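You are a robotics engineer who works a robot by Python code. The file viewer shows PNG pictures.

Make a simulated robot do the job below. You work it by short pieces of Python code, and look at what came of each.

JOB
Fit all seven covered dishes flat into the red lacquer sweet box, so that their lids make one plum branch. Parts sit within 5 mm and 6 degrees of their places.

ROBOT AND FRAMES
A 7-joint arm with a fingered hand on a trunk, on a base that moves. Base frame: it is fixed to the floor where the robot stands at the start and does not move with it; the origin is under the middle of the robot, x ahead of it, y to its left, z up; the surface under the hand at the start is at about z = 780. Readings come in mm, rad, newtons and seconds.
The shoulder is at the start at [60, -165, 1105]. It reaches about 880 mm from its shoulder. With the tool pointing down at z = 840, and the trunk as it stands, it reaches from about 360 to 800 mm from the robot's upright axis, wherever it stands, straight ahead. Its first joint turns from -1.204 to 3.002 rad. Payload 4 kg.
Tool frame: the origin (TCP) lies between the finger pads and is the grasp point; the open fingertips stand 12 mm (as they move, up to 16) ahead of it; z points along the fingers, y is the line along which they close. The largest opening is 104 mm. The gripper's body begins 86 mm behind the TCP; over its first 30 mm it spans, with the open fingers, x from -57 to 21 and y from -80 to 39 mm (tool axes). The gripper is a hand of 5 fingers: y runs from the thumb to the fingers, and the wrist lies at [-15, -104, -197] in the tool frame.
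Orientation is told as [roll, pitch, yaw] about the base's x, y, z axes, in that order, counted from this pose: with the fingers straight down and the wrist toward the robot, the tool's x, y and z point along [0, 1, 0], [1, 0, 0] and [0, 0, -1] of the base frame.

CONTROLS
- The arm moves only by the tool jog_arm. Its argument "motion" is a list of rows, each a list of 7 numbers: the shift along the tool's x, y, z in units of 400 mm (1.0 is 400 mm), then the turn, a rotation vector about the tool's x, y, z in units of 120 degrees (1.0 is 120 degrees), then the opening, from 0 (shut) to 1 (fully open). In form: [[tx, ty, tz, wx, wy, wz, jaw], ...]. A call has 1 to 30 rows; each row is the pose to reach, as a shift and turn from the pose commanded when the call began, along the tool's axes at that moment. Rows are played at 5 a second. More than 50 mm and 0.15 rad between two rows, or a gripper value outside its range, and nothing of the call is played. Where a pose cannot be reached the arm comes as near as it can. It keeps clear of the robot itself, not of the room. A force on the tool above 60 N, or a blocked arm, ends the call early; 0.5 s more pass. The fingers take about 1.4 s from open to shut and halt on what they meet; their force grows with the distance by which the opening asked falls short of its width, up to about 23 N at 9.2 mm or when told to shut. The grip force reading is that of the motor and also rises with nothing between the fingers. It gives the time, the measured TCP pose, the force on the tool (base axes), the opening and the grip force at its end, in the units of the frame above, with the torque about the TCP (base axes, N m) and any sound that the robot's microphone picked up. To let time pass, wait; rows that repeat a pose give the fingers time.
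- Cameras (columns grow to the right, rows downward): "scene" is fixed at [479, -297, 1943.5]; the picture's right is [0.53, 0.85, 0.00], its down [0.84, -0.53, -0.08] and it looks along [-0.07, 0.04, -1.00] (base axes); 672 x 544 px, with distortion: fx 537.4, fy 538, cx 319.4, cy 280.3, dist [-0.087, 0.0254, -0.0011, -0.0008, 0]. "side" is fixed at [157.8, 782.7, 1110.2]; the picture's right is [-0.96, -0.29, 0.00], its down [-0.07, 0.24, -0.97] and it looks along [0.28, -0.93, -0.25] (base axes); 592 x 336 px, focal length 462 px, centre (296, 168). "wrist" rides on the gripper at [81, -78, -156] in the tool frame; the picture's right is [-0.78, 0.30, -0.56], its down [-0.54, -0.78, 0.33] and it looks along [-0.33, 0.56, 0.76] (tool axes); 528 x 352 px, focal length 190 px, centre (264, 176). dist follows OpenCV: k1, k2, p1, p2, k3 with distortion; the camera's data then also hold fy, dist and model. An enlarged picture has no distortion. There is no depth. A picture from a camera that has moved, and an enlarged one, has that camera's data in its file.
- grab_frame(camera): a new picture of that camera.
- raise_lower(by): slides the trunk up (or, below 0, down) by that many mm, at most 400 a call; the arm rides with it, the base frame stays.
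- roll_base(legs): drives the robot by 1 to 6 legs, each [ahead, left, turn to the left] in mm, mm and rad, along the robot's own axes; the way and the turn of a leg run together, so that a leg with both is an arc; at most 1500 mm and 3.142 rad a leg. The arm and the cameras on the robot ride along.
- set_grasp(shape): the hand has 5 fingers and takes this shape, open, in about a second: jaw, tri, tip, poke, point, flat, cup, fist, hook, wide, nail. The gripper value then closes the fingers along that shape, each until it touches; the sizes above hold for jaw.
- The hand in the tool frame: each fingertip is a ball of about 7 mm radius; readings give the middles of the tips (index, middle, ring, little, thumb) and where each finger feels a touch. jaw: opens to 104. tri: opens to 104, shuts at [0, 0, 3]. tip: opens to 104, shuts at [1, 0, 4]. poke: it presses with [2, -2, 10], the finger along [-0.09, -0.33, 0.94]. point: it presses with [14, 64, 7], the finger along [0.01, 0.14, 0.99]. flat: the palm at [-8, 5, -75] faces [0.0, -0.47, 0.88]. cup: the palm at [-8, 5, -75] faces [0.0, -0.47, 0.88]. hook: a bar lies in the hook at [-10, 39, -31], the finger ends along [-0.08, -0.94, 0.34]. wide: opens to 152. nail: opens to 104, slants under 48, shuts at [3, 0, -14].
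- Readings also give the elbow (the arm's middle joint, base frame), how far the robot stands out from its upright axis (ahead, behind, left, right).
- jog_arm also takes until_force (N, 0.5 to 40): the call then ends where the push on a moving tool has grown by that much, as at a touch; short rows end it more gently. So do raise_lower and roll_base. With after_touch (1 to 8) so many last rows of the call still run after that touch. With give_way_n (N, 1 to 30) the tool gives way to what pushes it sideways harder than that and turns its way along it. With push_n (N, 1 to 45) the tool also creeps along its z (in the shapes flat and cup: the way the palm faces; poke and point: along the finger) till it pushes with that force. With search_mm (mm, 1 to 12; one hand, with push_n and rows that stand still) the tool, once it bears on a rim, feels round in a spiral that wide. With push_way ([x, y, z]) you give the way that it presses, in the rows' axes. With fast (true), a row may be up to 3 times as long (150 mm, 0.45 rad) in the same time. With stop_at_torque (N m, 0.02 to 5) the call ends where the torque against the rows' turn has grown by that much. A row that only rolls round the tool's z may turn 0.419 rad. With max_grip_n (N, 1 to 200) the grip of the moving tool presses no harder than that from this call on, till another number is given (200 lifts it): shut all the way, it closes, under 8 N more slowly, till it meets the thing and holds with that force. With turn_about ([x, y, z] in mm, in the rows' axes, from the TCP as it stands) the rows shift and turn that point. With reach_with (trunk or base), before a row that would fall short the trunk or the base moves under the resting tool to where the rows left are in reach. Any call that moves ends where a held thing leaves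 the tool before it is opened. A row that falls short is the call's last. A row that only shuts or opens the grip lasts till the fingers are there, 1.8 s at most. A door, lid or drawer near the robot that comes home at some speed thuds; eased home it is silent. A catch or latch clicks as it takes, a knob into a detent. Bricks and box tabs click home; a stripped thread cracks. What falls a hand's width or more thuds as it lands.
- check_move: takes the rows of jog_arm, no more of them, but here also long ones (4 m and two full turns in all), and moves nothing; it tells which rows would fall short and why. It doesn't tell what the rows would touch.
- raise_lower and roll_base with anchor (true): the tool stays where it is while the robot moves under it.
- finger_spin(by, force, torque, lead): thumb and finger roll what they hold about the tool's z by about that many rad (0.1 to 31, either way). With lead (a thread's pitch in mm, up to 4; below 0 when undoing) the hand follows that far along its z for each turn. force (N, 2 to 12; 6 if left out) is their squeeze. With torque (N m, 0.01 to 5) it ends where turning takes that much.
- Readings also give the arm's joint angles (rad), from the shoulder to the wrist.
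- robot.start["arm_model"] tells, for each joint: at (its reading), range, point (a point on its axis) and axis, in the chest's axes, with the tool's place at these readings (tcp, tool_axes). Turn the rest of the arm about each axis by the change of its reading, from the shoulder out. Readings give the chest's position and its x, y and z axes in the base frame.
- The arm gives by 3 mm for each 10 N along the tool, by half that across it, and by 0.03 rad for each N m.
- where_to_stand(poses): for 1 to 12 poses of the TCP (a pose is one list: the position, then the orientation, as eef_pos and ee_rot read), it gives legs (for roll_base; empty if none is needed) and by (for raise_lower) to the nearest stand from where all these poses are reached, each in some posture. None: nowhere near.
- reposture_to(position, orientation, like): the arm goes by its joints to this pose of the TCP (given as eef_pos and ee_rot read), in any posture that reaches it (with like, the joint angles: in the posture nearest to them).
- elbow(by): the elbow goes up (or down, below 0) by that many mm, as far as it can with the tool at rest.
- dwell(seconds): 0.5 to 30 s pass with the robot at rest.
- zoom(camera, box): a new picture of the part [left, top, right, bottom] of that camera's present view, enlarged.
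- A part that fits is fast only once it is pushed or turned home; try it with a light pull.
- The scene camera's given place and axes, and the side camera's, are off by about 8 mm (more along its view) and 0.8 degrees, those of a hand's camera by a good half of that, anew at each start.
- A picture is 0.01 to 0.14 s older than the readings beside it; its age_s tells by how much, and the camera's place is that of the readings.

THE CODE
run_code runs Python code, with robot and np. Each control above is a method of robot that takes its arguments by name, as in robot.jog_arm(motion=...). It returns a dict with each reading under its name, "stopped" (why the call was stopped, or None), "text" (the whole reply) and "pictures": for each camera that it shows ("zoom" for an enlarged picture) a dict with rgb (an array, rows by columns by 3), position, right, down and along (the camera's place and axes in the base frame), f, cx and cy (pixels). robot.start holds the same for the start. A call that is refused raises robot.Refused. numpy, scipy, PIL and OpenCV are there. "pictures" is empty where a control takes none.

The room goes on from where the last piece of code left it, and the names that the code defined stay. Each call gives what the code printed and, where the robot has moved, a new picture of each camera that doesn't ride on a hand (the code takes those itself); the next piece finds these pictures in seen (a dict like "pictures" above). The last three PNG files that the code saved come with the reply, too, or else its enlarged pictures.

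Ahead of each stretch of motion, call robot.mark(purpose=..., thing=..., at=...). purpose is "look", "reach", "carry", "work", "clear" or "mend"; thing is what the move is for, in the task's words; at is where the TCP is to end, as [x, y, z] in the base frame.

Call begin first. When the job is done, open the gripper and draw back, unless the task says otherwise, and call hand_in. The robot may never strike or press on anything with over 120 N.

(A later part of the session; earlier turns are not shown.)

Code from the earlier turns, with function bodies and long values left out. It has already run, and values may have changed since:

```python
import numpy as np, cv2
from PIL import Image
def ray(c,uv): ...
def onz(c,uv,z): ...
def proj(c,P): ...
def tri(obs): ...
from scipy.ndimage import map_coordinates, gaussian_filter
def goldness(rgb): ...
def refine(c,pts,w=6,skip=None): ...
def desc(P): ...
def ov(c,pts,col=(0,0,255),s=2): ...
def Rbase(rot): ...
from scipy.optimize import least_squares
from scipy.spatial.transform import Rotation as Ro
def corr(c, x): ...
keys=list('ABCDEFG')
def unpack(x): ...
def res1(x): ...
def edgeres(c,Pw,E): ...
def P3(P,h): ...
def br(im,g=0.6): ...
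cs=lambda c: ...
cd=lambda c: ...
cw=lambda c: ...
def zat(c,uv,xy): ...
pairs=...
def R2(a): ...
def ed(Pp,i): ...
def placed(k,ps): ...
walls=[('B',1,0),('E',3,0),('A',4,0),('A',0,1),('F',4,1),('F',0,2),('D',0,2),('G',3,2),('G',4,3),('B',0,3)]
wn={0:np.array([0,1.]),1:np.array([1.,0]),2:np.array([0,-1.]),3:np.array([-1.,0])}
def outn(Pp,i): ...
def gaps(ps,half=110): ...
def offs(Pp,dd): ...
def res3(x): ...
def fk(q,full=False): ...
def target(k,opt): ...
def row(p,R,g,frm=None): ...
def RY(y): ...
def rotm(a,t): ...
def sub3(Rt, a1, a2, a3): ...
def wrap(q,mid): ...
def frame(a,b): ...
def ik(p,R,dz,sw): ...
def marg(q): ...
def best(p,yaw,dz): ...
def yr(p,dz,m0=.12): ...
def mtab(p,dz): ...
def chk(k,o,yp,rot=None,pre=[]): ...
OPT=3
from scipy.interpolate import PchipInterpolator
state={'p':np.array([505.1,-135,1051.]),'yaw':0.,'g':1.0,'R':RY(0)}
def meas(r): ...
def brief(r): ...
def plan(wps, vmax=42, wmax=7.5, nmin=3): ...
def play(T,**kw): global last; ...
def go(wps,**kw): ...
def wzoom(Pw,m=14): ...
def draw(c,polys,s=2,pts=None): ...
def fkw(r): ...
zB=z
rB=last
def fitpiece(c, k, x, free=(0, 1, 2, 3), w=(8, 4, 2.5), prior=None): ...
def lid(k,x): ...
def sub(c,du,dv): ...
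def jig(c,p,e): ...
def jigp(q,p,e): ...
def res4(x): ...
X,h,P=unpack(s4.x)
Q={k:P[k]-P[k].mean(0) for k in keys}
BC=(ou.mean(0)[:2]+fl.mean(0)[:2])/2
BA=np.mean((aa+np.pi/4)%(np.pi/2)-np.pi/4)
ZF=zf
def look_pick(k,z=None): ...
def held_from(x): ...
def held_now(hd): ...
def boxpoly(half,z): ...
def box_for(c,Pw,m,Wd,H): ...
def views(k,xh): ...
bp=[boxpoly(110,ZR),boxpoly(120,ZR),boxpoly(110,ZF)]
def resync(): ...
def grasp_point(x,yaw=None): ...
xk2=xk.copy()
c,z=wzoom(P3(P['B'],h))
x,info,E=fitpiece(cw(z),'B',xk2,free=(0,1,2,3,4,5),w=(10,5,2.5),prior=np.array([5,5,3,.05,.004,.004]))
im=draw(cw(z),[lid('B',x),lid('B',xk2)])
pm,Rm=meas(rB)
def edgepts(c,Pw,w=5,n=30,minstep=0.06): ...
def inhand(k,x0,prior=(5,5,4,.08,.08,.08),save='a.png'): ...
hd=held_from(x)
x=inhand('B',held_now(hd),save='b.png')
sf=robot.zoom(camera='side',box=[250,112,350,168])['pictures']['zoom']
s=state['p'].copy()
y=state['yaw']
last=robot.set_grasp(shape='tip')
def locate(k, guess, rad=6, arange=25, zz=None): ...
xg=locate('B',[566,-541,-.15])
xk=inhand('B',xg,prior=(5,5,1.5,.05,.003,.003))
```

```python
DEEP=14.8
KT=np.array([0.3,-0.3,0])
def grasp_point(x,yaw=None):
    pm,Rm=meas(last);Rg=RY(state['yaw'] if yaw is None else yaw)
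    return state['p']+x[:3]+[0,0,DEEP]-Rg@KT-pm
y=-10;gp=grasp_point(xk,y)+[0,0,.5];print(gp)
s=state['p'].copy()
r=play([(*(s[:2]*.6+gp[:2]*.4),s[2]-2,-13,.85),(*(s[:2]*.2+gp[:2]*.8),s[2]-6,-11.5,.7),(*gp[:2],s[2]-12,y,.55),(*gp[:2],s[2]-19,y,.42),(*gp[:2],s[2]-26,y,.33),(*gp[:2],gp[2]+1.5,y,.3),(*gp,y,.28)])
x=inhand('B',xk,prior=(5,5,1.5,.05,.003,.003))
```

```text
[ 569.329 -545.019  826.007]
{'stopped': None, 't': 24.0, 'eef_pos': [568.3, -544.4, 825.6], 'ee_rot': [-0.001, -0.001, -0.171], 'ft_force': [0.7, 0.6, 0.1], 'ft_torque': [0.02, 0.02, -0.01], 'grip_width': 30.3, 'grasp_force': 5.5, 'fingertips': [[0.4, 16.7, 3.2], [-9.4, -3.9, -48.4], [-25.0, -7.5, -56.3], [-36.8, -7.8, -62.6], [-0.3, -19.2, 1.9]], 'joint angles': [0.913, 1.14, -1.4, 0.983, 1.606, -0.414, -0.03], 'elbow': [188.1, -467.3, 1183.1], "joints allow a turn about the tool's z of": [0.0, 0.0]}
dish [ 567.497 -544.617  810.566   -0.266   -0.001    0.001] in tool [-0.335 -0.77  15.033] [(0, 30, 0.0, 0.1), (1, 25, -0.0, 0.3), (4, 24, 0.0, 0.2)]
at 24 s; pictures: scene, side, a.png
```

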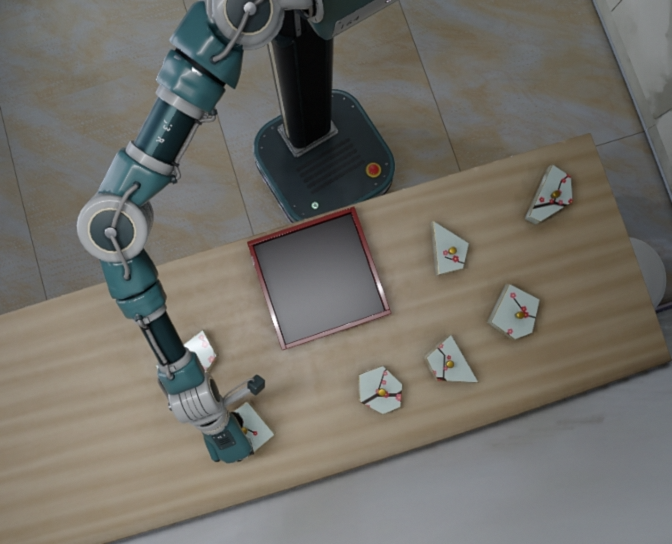

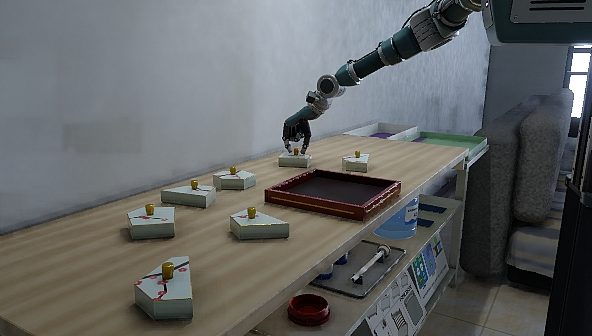

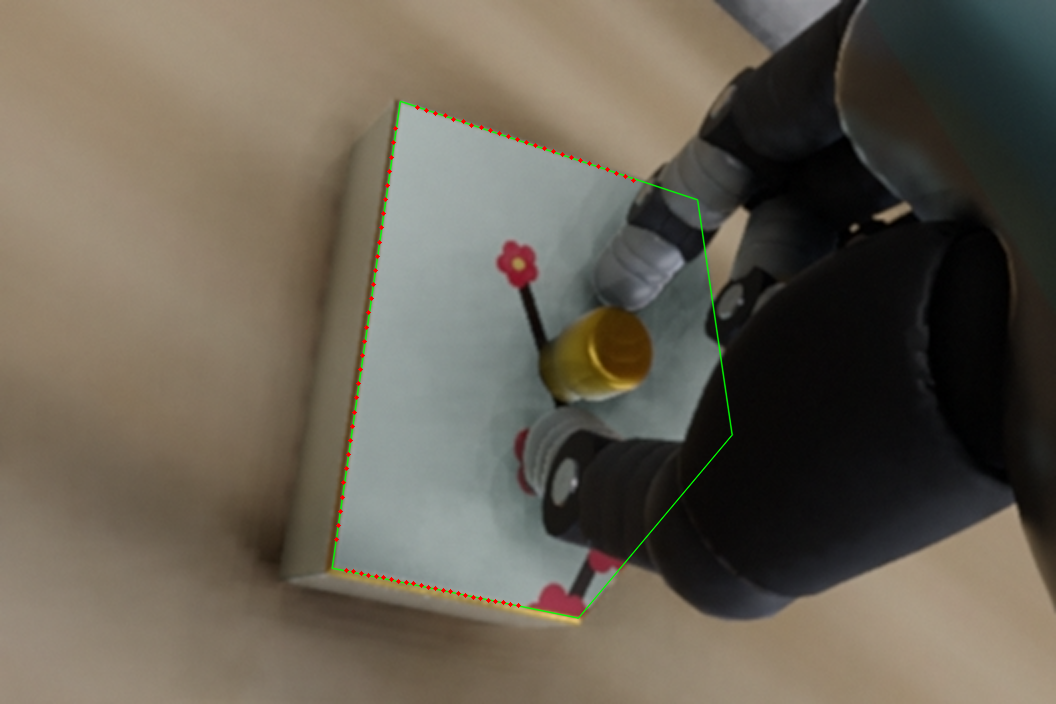

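```python
r=play([(*state['p'],state['yaw'],0.0)],max_grip_n=12)
x=inhand('B',x,prior=(5,5,2,.05,.005,.005));hd=held_from(x)
s=state['p'].copy()
r=play([(s[0],s[1],s[2]+d,state['yaw'],0.0) for d in(2,5,8,8,8,8)])
x=inhand('B',held_now(hd),save='b.png')
sf=robot.zoom(camera='side',box=[250,112,350,168])['pictures']['zoom'];Image.fromarray(ov(sf,[])).save('c.png')
```

```text
{'stopped': None, 't': 25.7, 'eef_pos': [568.3, -544.3, 825.5], 'ee_rot': [-0.003, -0.003, -0.171], 'ft_force': [-0.1, 0.2, -0.2], 'mean force': [-0.04, -0.09, 0.15], 'ft_torque': [-0.01, -0.04, 0.01], 'grip_width': 10.5, 'grasp_force': 8.5, 'fingertips': [[0.4, 11.9, 3.8], [-8.2, -2.9, -53.1], [-24.4, -7.2, -61.6], [-35.8, -7.2, -67.5], [-0.3, -12.6, 2.9]], 'touch': [[0.7, 7.7, 4.0], None, None, None, [0.1, -8.1, 2.8]], 'joint angles': [0.913, 1.141, -1.401, 0.983, 1.606, -0.412, -0.028], 'elbow': [188.1, -467.3, 1183.1], "joints allow a turn about the tool's z of": [0.0, 0.0]}
dish [ 567.539 -544.214  810.762   -0.27    -0.002    0.001] in tool [-0.001 -0.809 14.736] [(0, 30, 0.0, 0.1), (1, 23, 0.0, 0.2), (4, 24, 0.0, 0.2)]
{'stopped': None, 't': 27.1, 'eef_pos': [568.8, -543.9, 832.6], 'ee_rot': [-0.003, -0.001, -0.171], 'ft_force': [0.4, 0.9, -2.1], 'mean force': [-0.41, 0.12, -1.62], 'ft_torque': [-0.01, 0.01, 0.0], 'grip_width': 10.4, 'grasp_force': 11.8, 'fingertips': [[0.4, 11.9, 3.8], [-7.7, -2.4, -59.3], [-25.2, -4.3, -64.8], [-37.3, -6.1, -71.1], [-0.3, -12.6, 2.9]], 'touch': [[1.0, 8.5, 3.9], None, None, None, [1.0, -7.7, 2.8]], 'joint angles': [0.946, 1.154, -1.443, 1.0, 1.609, -0.412, -0.012], 'elbow': [187.8, -466.2, 1190.3], "joints allow a turn about the tool's z of": [0.0, 0.0]}
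dish [ 567.81  -544.4    818.363   -0.273   -0.025    0.044] in tool [-0.618 -0.905 14.238] [(0, 30, -0.0, 0.0), (1, 25, 0.0, 0.2), (2, 6, -0.1, 0.6), (4, 24, 0.0, 0.1)]
at 27 s; pictures: scene, side, a.png, b.png, c.png
```

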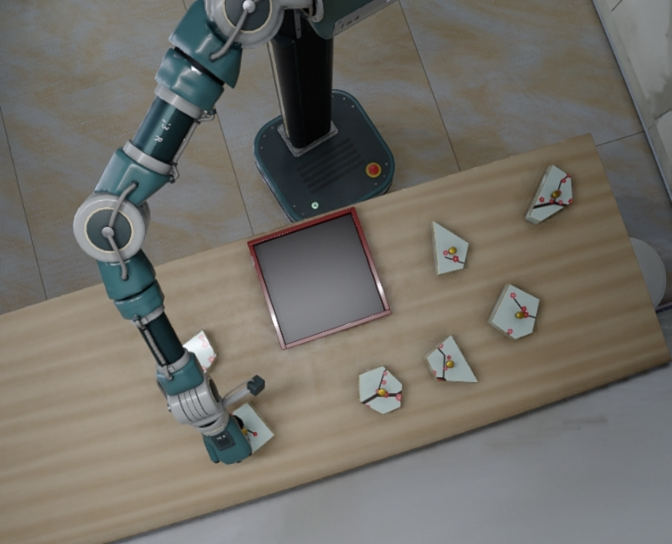

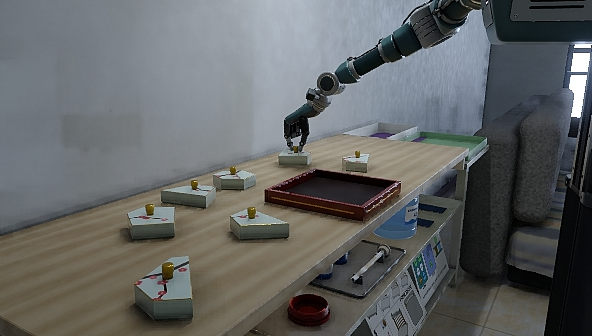

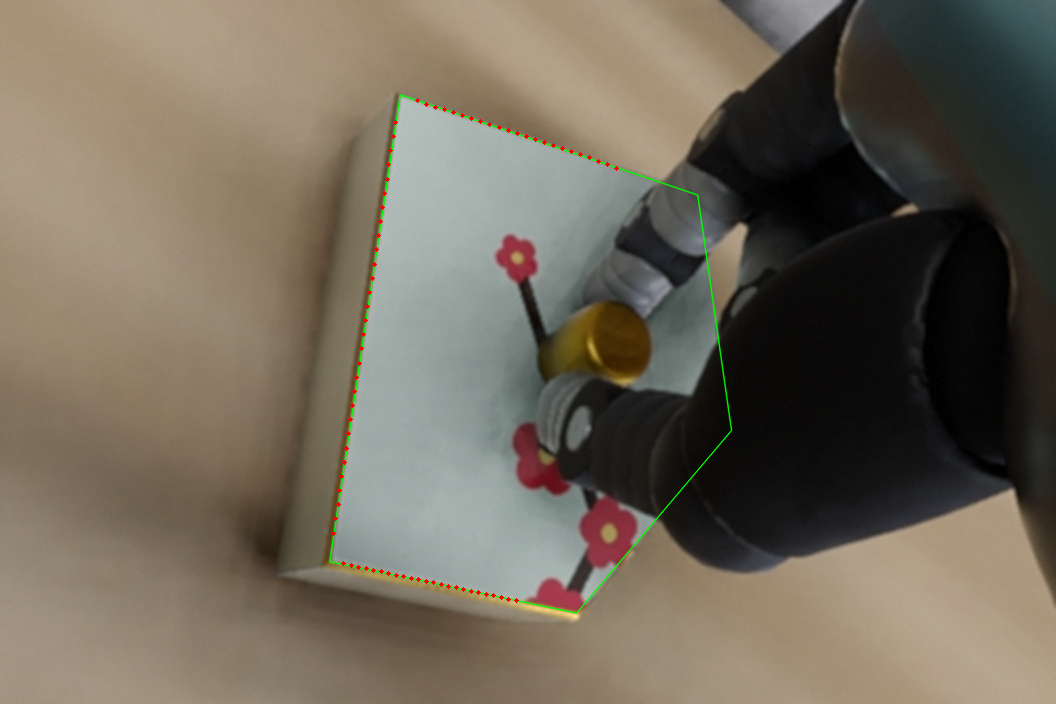

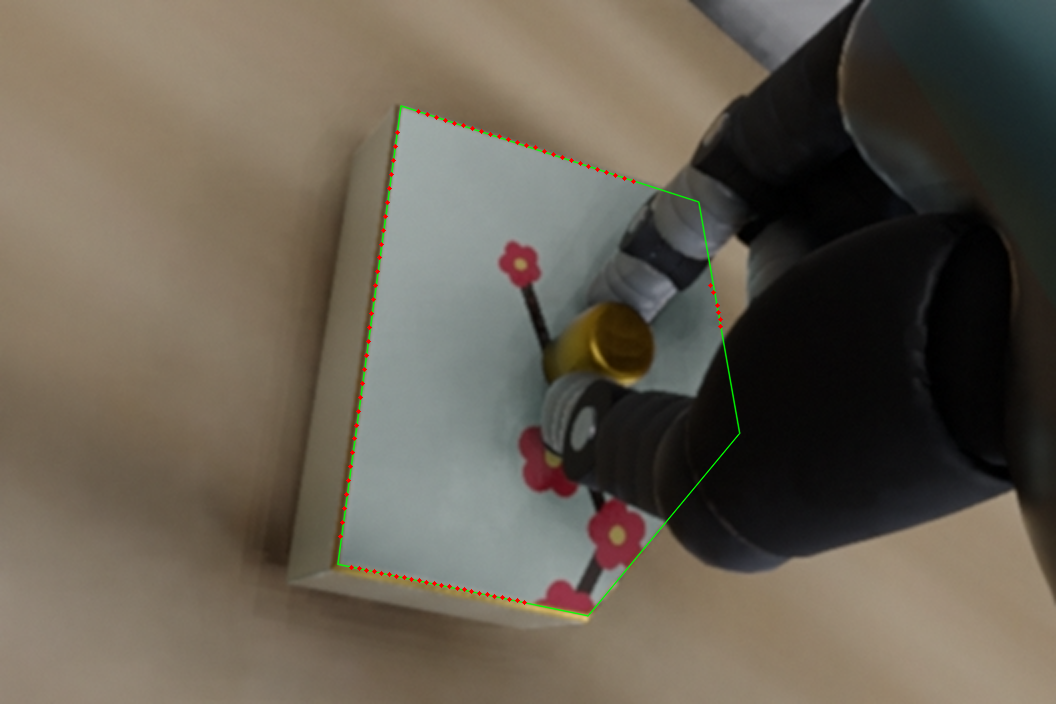

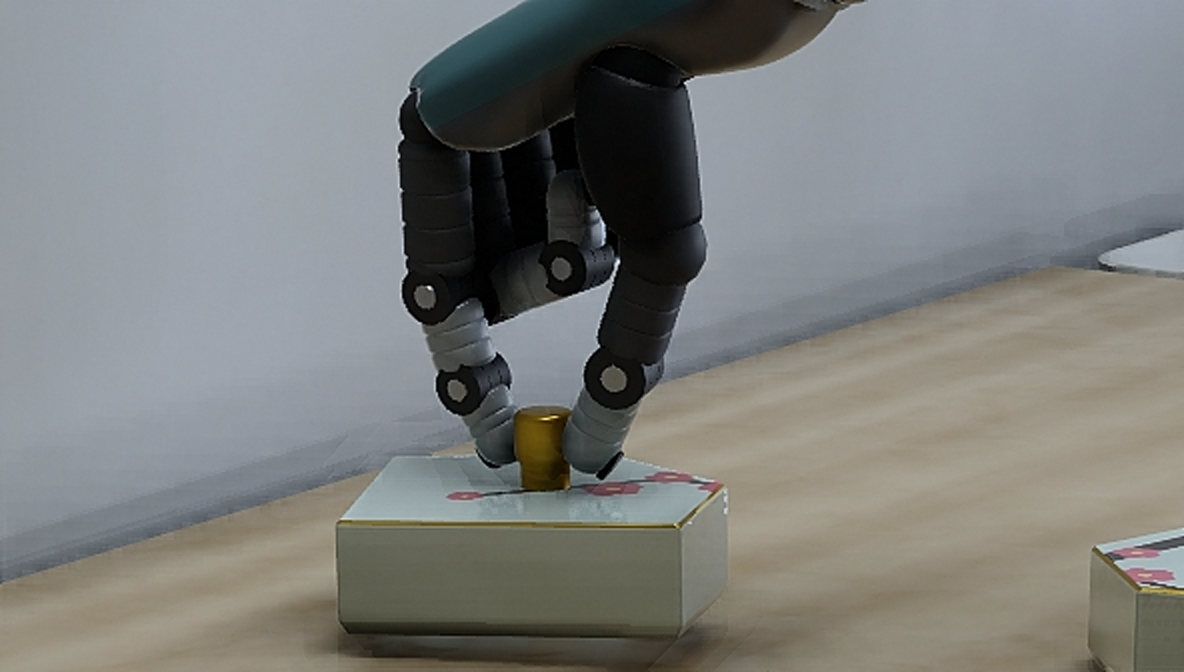

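```python
hd=held_from(x)
last=robot.dwell(seconds=2);brief(last)
x=inhand('B',held_now(hd),save='b.png')
sf=robot.zoom(camera='side',box=[250,112,350,168])['pictures']['zoom'];Image.fromarray(ov(sf,[])).save('c.png')
```

```text
{'stopped': None, 't': 29.1, 'eef_pos': [568.8, -543.8, 832.5], 'ee_rot': [-0.003, -0.001, -0.171], 'ft_force': [-0.4, -0.8, -1.3], 'mean force': [-0.02, 0.02, -1.55], 'ft_torque': [0.0, 0.03, 0.01], 'grip_width': 10.2, 'grasp_force': 11.8, 'fingertips': [[0.4, 11.9, 3.8], [-7.7, -2.4, -59.3], [-25.2, -4.3, -64.8], [-37.3, -6.1, -71.1], [-0.3, -12.6, 2.9]], 'touch': [[1.2, 7.9, 4.0], None, None, None, [1.3, -7.8, 3.0]], 'joint angles': [0.946, 1.152, -1.443, 1.0, 1.609, -0.41, -0.012], 'elbow': [188.6, -469.3, 1187.2]}
dish [ 568.066 -544.306  817.73    -0.264   -0.025    0.04 ] in tool [-0.579 -0.652 14.771] [(0, 30, -0.0, 0.1), (1, 26, -0.0, 0.3), (2, 6, 0.0, 0.4), (3, 6, -0.1, 0.1), (4, 24, 0.0, 0.1)]
at 29 s; pictures: scene, side, b.png, c.png
```

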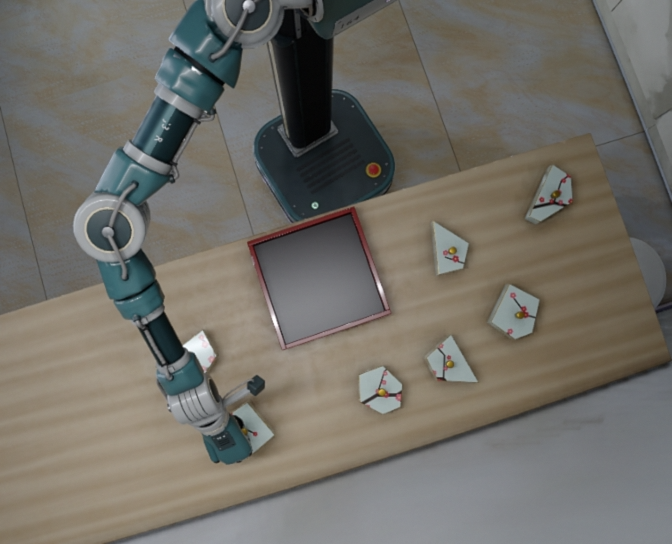

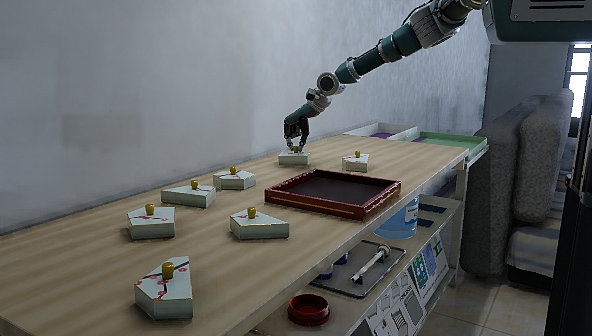

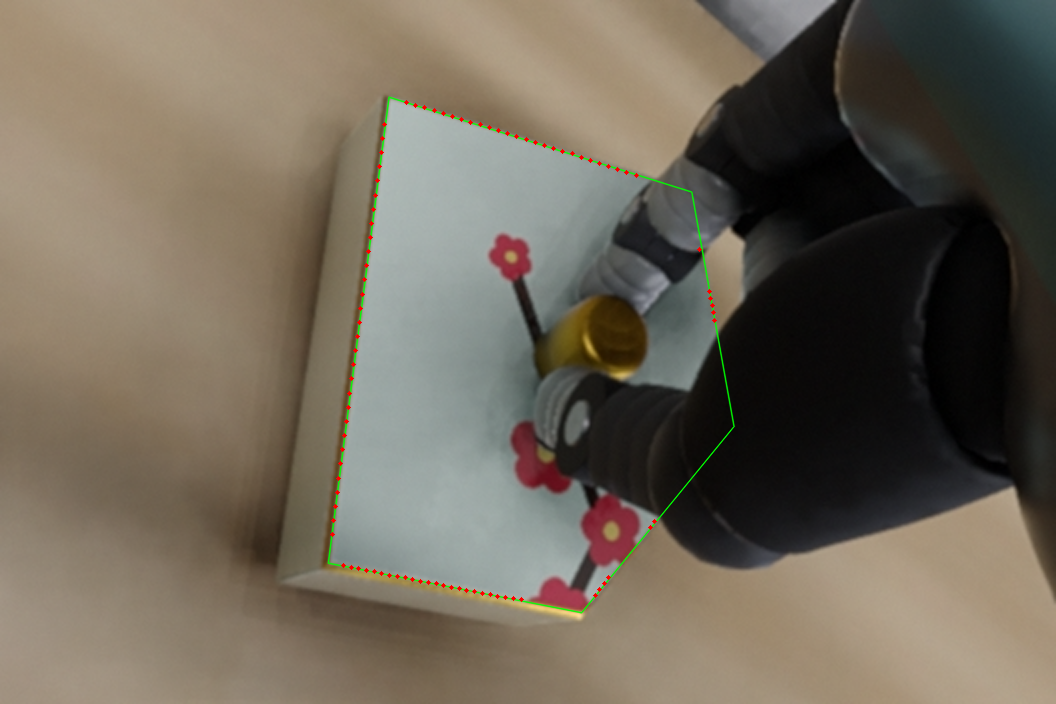

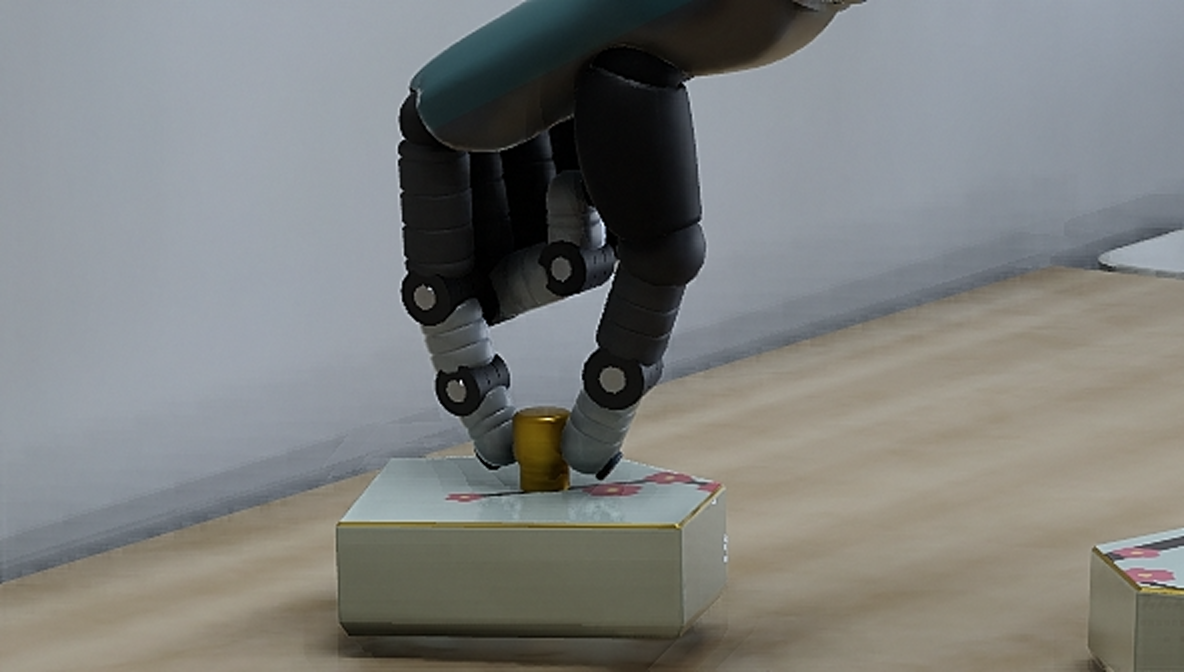

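```python
state['t']=np.zeros(2)
def RR(yaw,t): return Ro.from_rotvec([t[0],t[1],0]).as_matrix()@RY(yaw)
def pad(w): return list(w)+[0,0][:7-len(w)]
def plan(wps,vmax=42,wmax=7.5,nmin=3):
    A=np.array([list(state['p'])+[state['yaw'],state['g']]+list(state['t'])]+[pad(w) for w in wps],float)
    def dist(D): return np.maximum(np.maximum(np.linalg.norm(D[:,:3],axis=1)/vmax,np.linalg.norm(np.c_[D[:,3],np.degrees(D[:,5:])],axis=1)/wmax),1e-6)
    s=np.r_[0,np.cumsum(dist(np.diff(A,axis=0)))]
    f=PchipInterpolator(s,A);ss=np.linspace(0,s[-1],600);B=f(ss)
    L=np.r_[0,np.cumsum(dist(np.diff(B,axis=0)))]
    n=nmin;W_=lambda n:np.minimum(np.minimum((np.arange(n)+1)/3,(n-np.arange(n))/4),1.)
    while W_(n).sum()<L[-1]: n+=1
    w=W_(n);u=np.cumsum(w)/w.sum()*L[-1]
    return f(np.interp(u,L,ss))
def play(T,**kw):
    global last
    T=[pad(t) for t in T]
    rows=[row(t[:3],RR(t[3],t[5:]),float(np.clip(t[4],0,1)),state) for t in T]
    r=robot.jog_arm(motion=rows,**kw)
    t=T[-1];state.update(p=np.array(t[:3],float),yaw=float(t[3]),g=float(t[4]),t=np.array(t[5:],float),R=RR(t[3],t[5:]))
    last=r;brief(r)
    if r['stopped'] and 'measured' in r['stopped']: resync()
    return r
def split(Rd):
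    yaw=np.arctan2(Rd[1,0]-Rd[0,1],Rd[0,0]+Rd[1,1])
    return yaw,Ro.from_matrix(Rd@Ro.from_rotvec([0,0,-yaw]).as_matrix()).as_rotvec()[:2]
def resync():
    pm,Rm=meas(last);yaw,t=split(Rm@RY(0).T)
    yaw=state['yaw']+(np.degrees(yaw)-state['yaw']+180)%360-180
    state.update(p=pm,R=Rm,yaw=float(yaw),t=t)
hd=held_from(x)
xy,a=target('B',OPT);yaw=state['yaw']+np.degrees(a-x[3]);print(xy,yaw)
robot.mark(purpose='carry',thing='covered dish with the twig tip, into the far left corner of the sweet box',at=[*xy,836])
s=state['p'].copy()
r=go([(s[0]-2,s[1]+6,s[2]+18,state['yaw'],0),(s[0]-22,s[1]+65,872,state['yaw']-4,0),(xy[0]+8,xy[1]-35,872,yaw+2,0),(*xy,864,yaw,0)],vmax=30,wmax=6)
xh=held_now(hd);c,z,zs,zd=views('B',xh)
Image.fromarray(draw(cw(z),[lid('B',xh)]+bp)).save('a.png')
Image.fromarray(draw(cs(zs),[lid('B',xh)]+bp)).save('b.png')
Image.fromarray(draw(cd(zd),[lid('B',xh)]+bp)).save('c.png')
```

```text
[ 454.727 -197.525] -31.820421638244444
{'stopped': None, 't': 33.3, 'eef_pos': [451.8, -197.1, 864.1], 'ee_rot': [0.002, -0.002, -0.55], 'ft_force': [-0.5, -0.1, -1.0], 'ft_torque': [-0.01, 0.07, -0.01], 'grip_width': 10.7, 'grasp_force': 11.9, 'fingertips': [[0.4, 11.9, 3.8], [-7.7, -2.4, -59.3], [-25.2, -4.3, -64.8], [-37.3, -6.1, -71.1], [0.9, -12.3, 3.0]], 'touch': [[1.3, 8.4, 4.8], None, None, None, [0.9, -8.1, 2.4]], 'joint angles': [0.843, 0.965, -1.461, 2.105, 0.318, -1.501, 1.82], 'elbow': [218.3, -430.8, 1137.7], "joints allow a turn about the tool's z of": [1.396, -1.222]}
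at 33 s; pictures: scene, side, a.png, b.png, c.png
```

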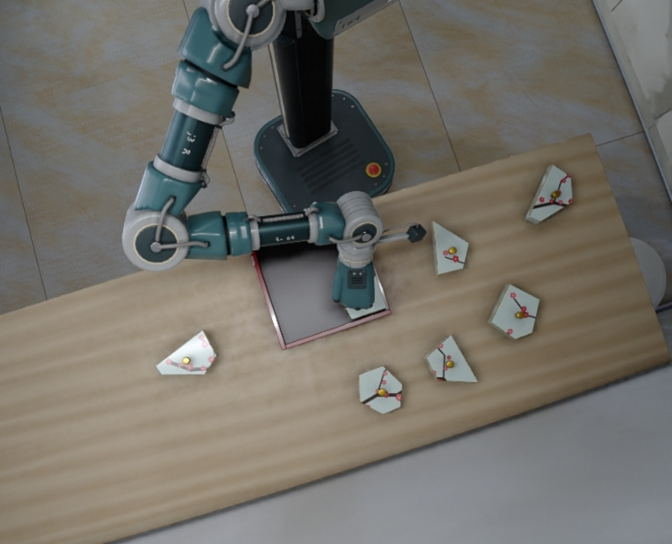

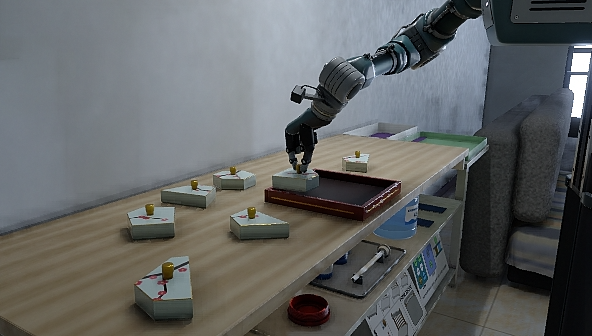

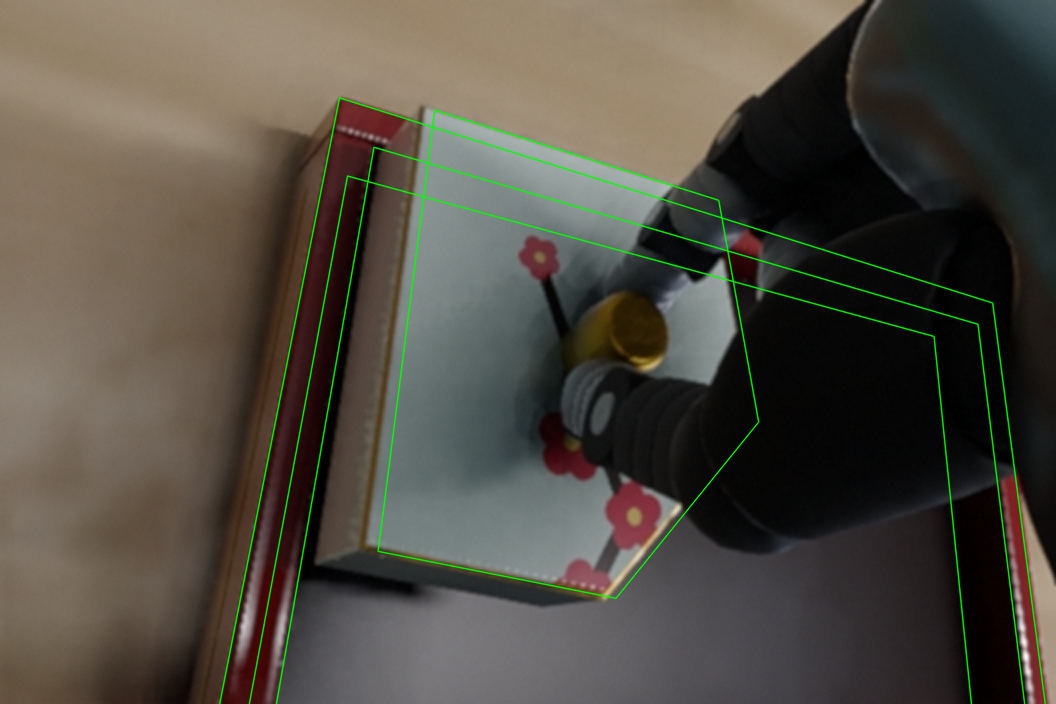

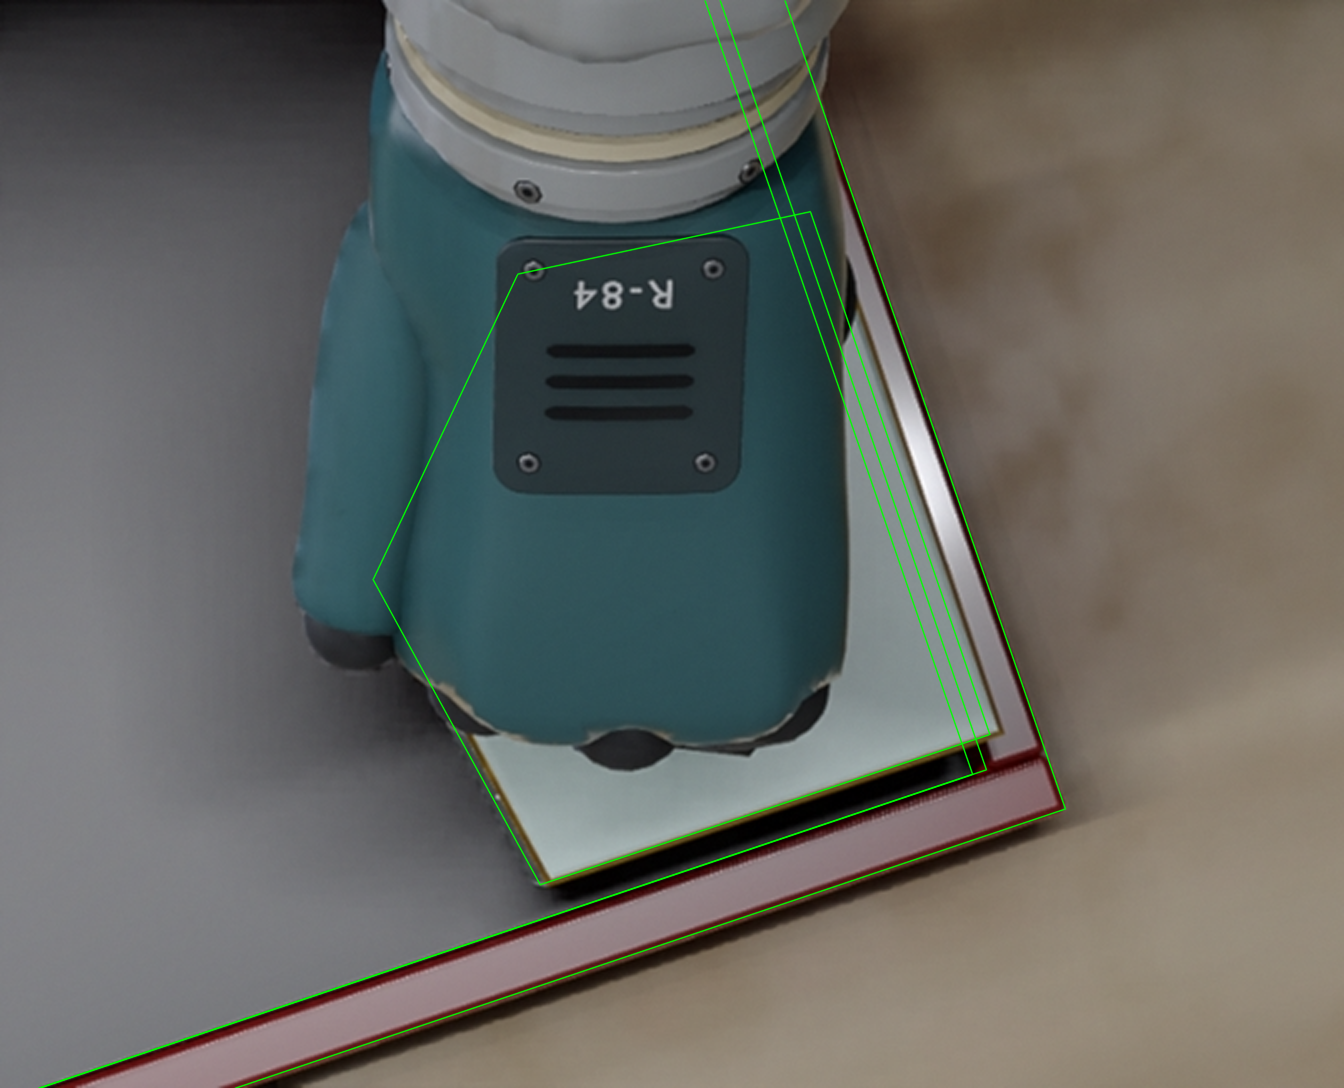

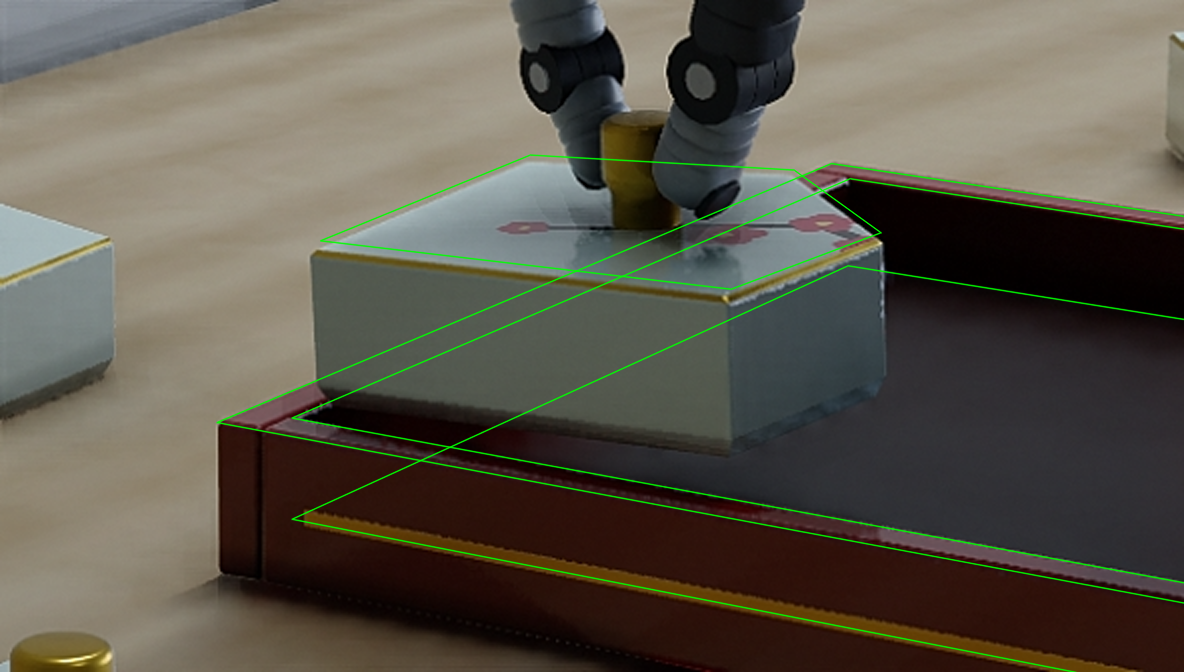

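```python
PL={}
def joint(k,x0,z,zs,zd,refs=(),show=True):
    pm,Rm=meas(last);x=np.array(x0,float);e=np.zeros(6)
    x,_,_=fitpiece(cw(z),k,x,free=(0,1,2,3,4,5),w=(12,6,3),prior=np.array([4,4,2,.06,.05,.05]))
    x1=x.copy()
    for ww in(6,3,2):
        cz=jig(cw(z),pm,e)
        Ew=edgepts(cz,lid(k,x),w=min(ww,3));Es=edgepts(cs(zs),lid(k,x),w=ww);Ed=edgepts(cd(zd),lid(k,x),w=ww)
        Er=[(kk,zz,edgepts(jig(cw(zz),pm,e),lid(kk,PL[kk]),w=ww)) for kk,zz in refs]
        def f(v):
            y,ee=v[:6],v[6:];L=lid(k,y)
            r=edgeres(jig(cw(z),pm,ee),L,Ew)+edgeres(cs(zs),L,Es)+edgeres(cd(zd),L,Ed)
            for kk,zz,E in Er: r+=edgeres(jig(cw(zz),pm,ee),lid(kk,PL[kk]),E)
            r=[q/.5/np.sqrt(len(q)/2) for q in r]
            return np.concatenate(r+[ee/[1,1,1,.003,.003,.003],(y-x0)/[5,5,3,.08,.08,.08]])
        v=least_squares(f,np.r_[x,e],loss='soft_l1',x_scale=[1,1,1,.02,.02,.02,1,1,1,.005,.005,.005]).x;x,e=v[:6],v[6:]
    L=lid(k,x);ims=[]
    for nm,c,E in(('wrist',jig(cw(z),pm,e),Ew),('scene',cs(zs),Es),('side',cd(zd),Ed)):
        print(nm,[(i,len(q),round(float(v.mean()),1)) for (i,q),v in zip(E,edgeres(c,L,E))])
        im=draw(c,[L]+bp+[lid(kk,PL[kk]) for kk in PL if kk!=k],s=2)
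        for i,q in E:
            for p in q: cv2.circle(im,(int(p[0]*2+.5),int(p[1]*2+.5)),2,(255,0,0),-1)
        ims.append(im)
    for kk,zz,E in Er: print('ref',kk,[(i,len(q),round(float(v.mean()),1)) for (i,q),v in zip(E,edgeres(jig(cw(zz),pm,e),lid(kk,PL[kk]),E))])
    if show:
        for im,nm in zip(ims,'abc'): Image.fromarray(im).save(nm+'.png')
    print('wrist only',x1,'\njoint',x,'\njig',e,'in tool',Rm.T@(x[:3]-pm))
    return x
x=joint('B',xh,z,zs,zd)
print(target('B',OPT))
```

```text
wrist [(0, 30, 0.4), (1, 26, -0.2), (3, 7, 0.6), (4, 24, -0.4)]
scene [(0, 24, -0.3), (1, 30, 0.1), (2, 14, -0.3)]
side [(0, 30, -0.2), (1, 28, 0.0), (2, 8, -0.1), (3, 12, 0.0), (4, 23, 0.2)]
wrist only [ 451.849 -195.392  849.655   -0.652   -0.02     0.071] 
joint [ 451.216 -195.343  848.54    -0.645   -0.01     0.051] 
jig [-0.723  0.187 -0.625  0.001 -0.005  0.001] in tool [ 1.162 -1.447 15.56 ]
(array([ 454.727, -197.525]), np.float64(-0.6443627706407948))
at 33 s; pictures: a.png, b.png, c.png
```

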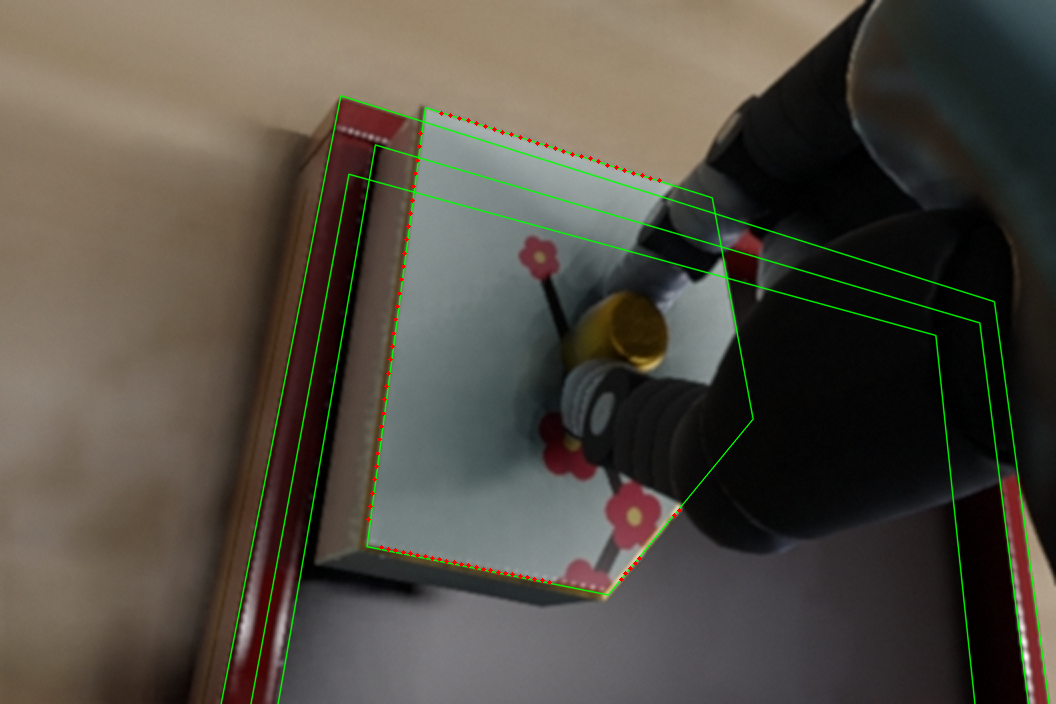

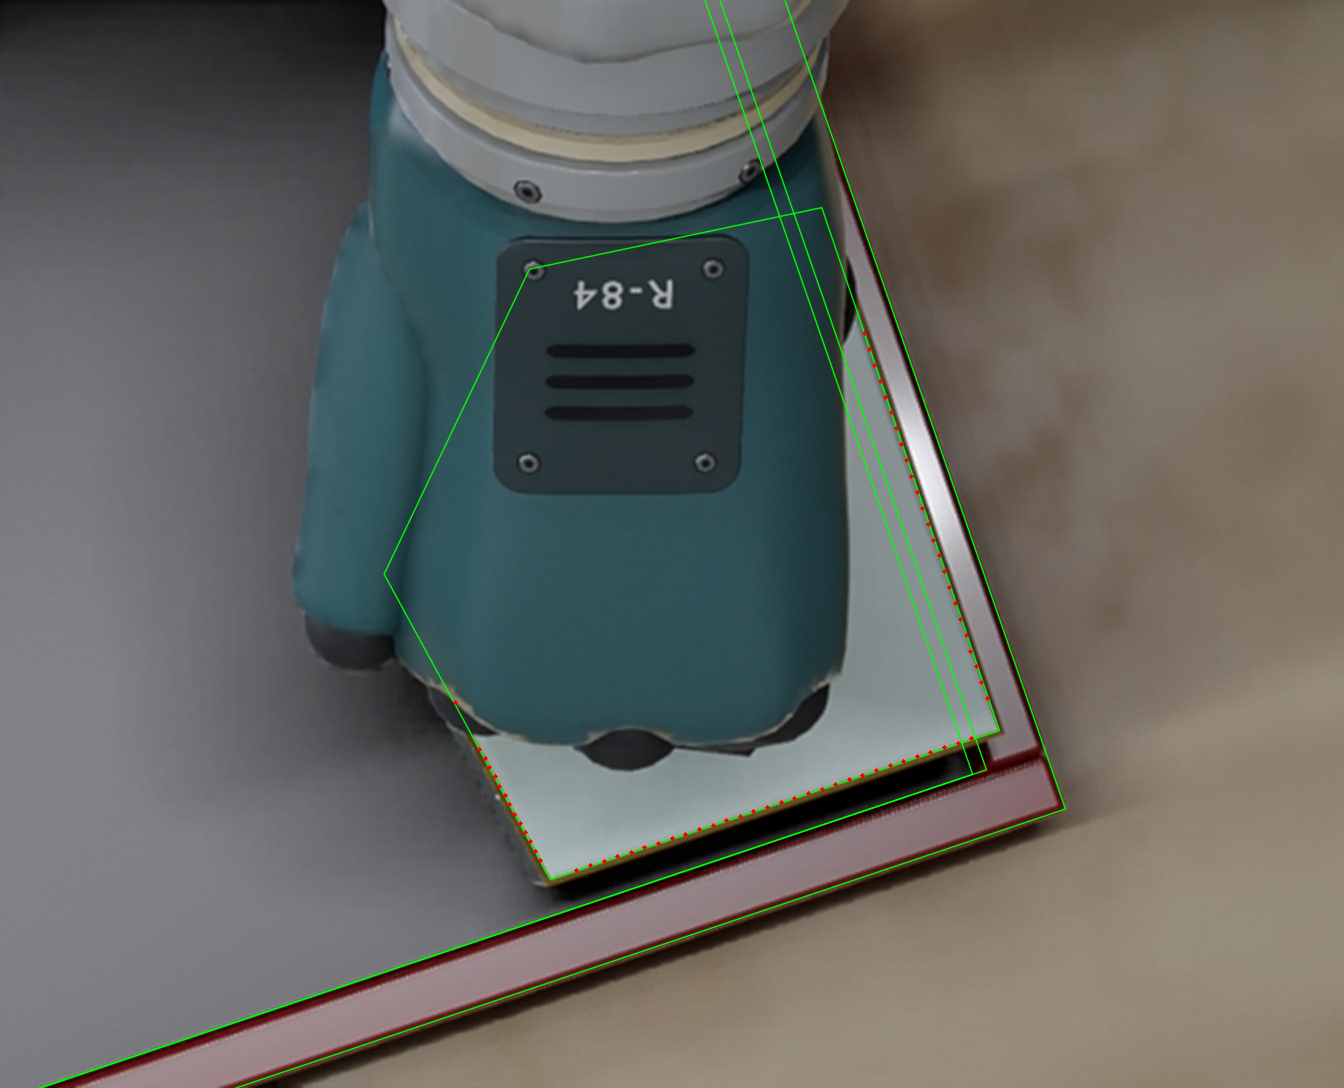

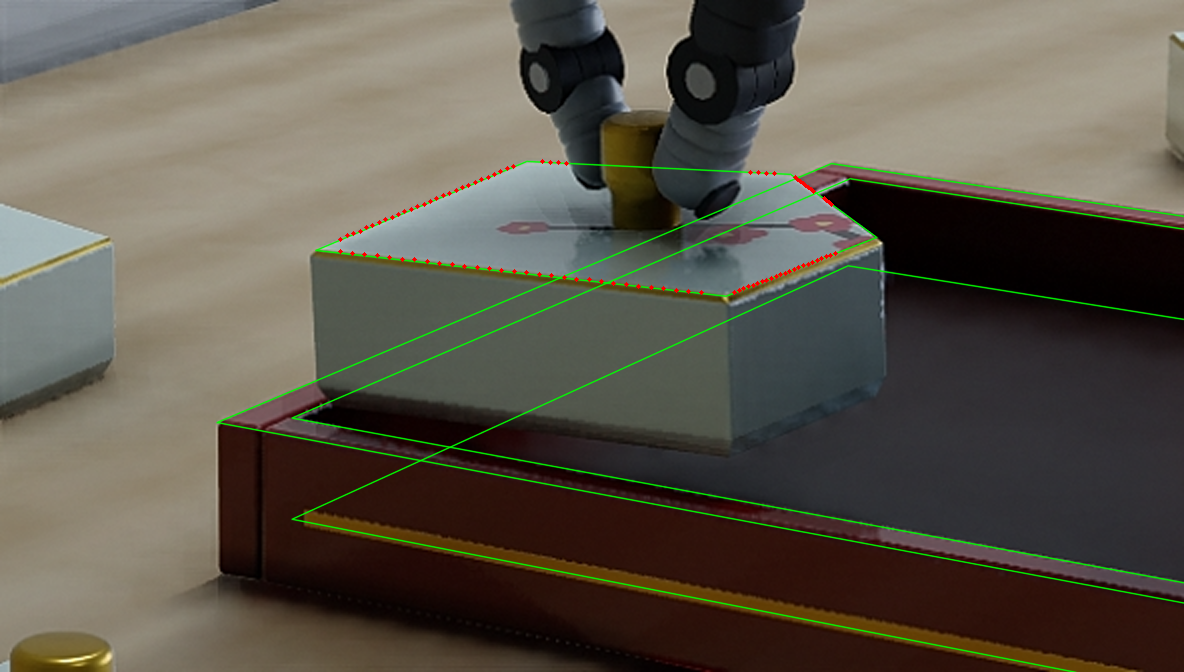

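```python
DH=28.5;ZL=ZF+DH
def Rof(x): return Ro.from_rotvec([x[4],x[5],0]).as_matrix()@Ro.from_rotvec([0,0,x[3]]).as_matrix()
def hand_for(x,goal,g=0.,level=1.):
    # commanded hand waypoint that takes the held dish from pose x to goal=(x,y,z,yaw)
    pm,Rm=meas(last);Rg=Rof([0,0,0,goal[3],x[4]*(1-level),x[5]*(1-level)]);D=Rg@Rof(x).T
    pn=np.array(goal[:3])+D@(pm-x[:3]);yaw,t=split(D@state['R']@RY(0).T)
    yaw=state['yaw']+(np.degrees(yaw)-state['yaw']+180)%360-180
    return np.r_[state['p']+pn-pm,yaw,g,t]
def b2w(v): return R2(BA+OPT*np.pi/2)@np.array(v,float)
def clear(k,x):
    # gaps (mm) of dish k at pose x to walls and to placed neighbours, at lid level and at the foot
    out={}
    for nm,dz in(('top',0),('foot',-25.)):
        L=(P3(Q[k],dz)@Rof(x).T+x[:3])[:,:2];Lp=(L-BC)@R2(BA+OPT*np.pi/2)
        for kk,i,w_ in walls:
            if kk==k: out.setdefault('w%d'%w_,[]).append([round(float(110-v@wn[w_]-.6),1) for v in ed(Lp,i)])
        for a,i,b,j in pairs:
            if b==k: a,i,b,j=b,j,a,i
            if a==k and b in PL:
                M=lid(b,PL[b])[:,:2];n_=outn(M,j);out.setdefault(b,[]).append([round(float((v-M[j])@n_-1.2),1) for v in ed(L,i)])
    return out
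xy,a=target('B',OPT);print(clear('B',np.r_[xy,ZL,a,0,0]),clear('B',x))
hd=held_from(x)
inw=b2w([1.2,-1.2])
T=[hand_for(x,(*(xy+inw),zz,a)) for zz in(847.5,843,837,831)]+[hand_for(x,(*(xy+inw*.6),826,a)),hand_for(x,(*(xy+inw*.4),ZL+2.5,a))]
print(np.array(T))
r=play(T,until_force=4)
xh=held_now(hd);c,z,zs,zd=views('B',xh);x=joint('B',xh,z,zs,zd);print(clear('B',x))
```

```text
{'w0': [[0.6, 0.9], [0.6, 0.9]], 'w3': [[0.8, 0.7], [0.8, 0.7]]} {'w0': [[4.6, 4.9], [5.8, 6.1]], 'w3': [[-0.6, -0.5], [-0.0, -0.0]]}
[[ 455.996 -200.763  862.951  -31.798    0.       0.01    -0.051]
 [ 455.996 -200.763  858.451  -31.798    0.       0.01    -0.051]
 [ 455.996 -200.763  852.451  -31.798    0.       0.01    -0.051]
 [ 455.996 -200.763  846.451  -31.798    0.       0.01    -0.051]
 [ 456.573 -200.406  841.451  -31.798    0.       0.01    -0.051]
 [ 456.861 -200.227  839.295  -31.798    0.       0.01    -0.051]]
{'stopped': None, 't': 35.0, 'eef_pos': [454.5, -200.8, 837.7], 'ee_rot': [0.033, -0.038, -0.554], 'ft_force': [-0.3, -0.6, -0.8], 'ft_torque': [0.02, -0.02, 0.0], 'grip_width': 10.7, 'grasp_force': 12.3, 'fingertips': [[0.4, 11.9, 3.8], [-7.7, -2.4, -59.3], [-25.2, -4.3, -64.8], [-37.3, -6.1, -71.1], [0.9, -12.3, 3.0]], 'touch': [[2.2, 7.4, 4.4], None, None, None, [0.8, -8.2, 3.3]], 'joint angles': [0.801, 0.956, -1.503, 2.051, 0.211, -1.433, 1.888], 'elbow': [213.2, -428.4, 1130.0], "joints allow a turn about the tool's z of": [1.396, -1.396]}
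wrist [(0, 30, 0.3), (1, 27, -0.2), (3, 7, 0.5), (4, 24, -0.4)]
scene [(0, 18, -0.2), (1, 30, 0.1), (2, 16, -0.3)]
side [(0, 30, -0.2), (1, 29, 0.1), (2, 7, -0.1), (4, 19, 0.2)]
wrist only [ 453.928 -199.173  823.969   -0.654   -0.01     0.018] 
joint [ 454.402 -198.556  823.185   -0.648   -0.002    0.002] 
jig [ 0.389  0.692 -0.447  0.001 -0.004  0.   ] in tool [ 1.379 -1.814 14.51 ]
{'w0': [[0.6, 1.1], [0.6, 1.2]], 'w3': [[1.7, 2.0], [1.8, 2.0]]}
at 35 s; pictures: scene, side, a.png, b.png, c.png
```

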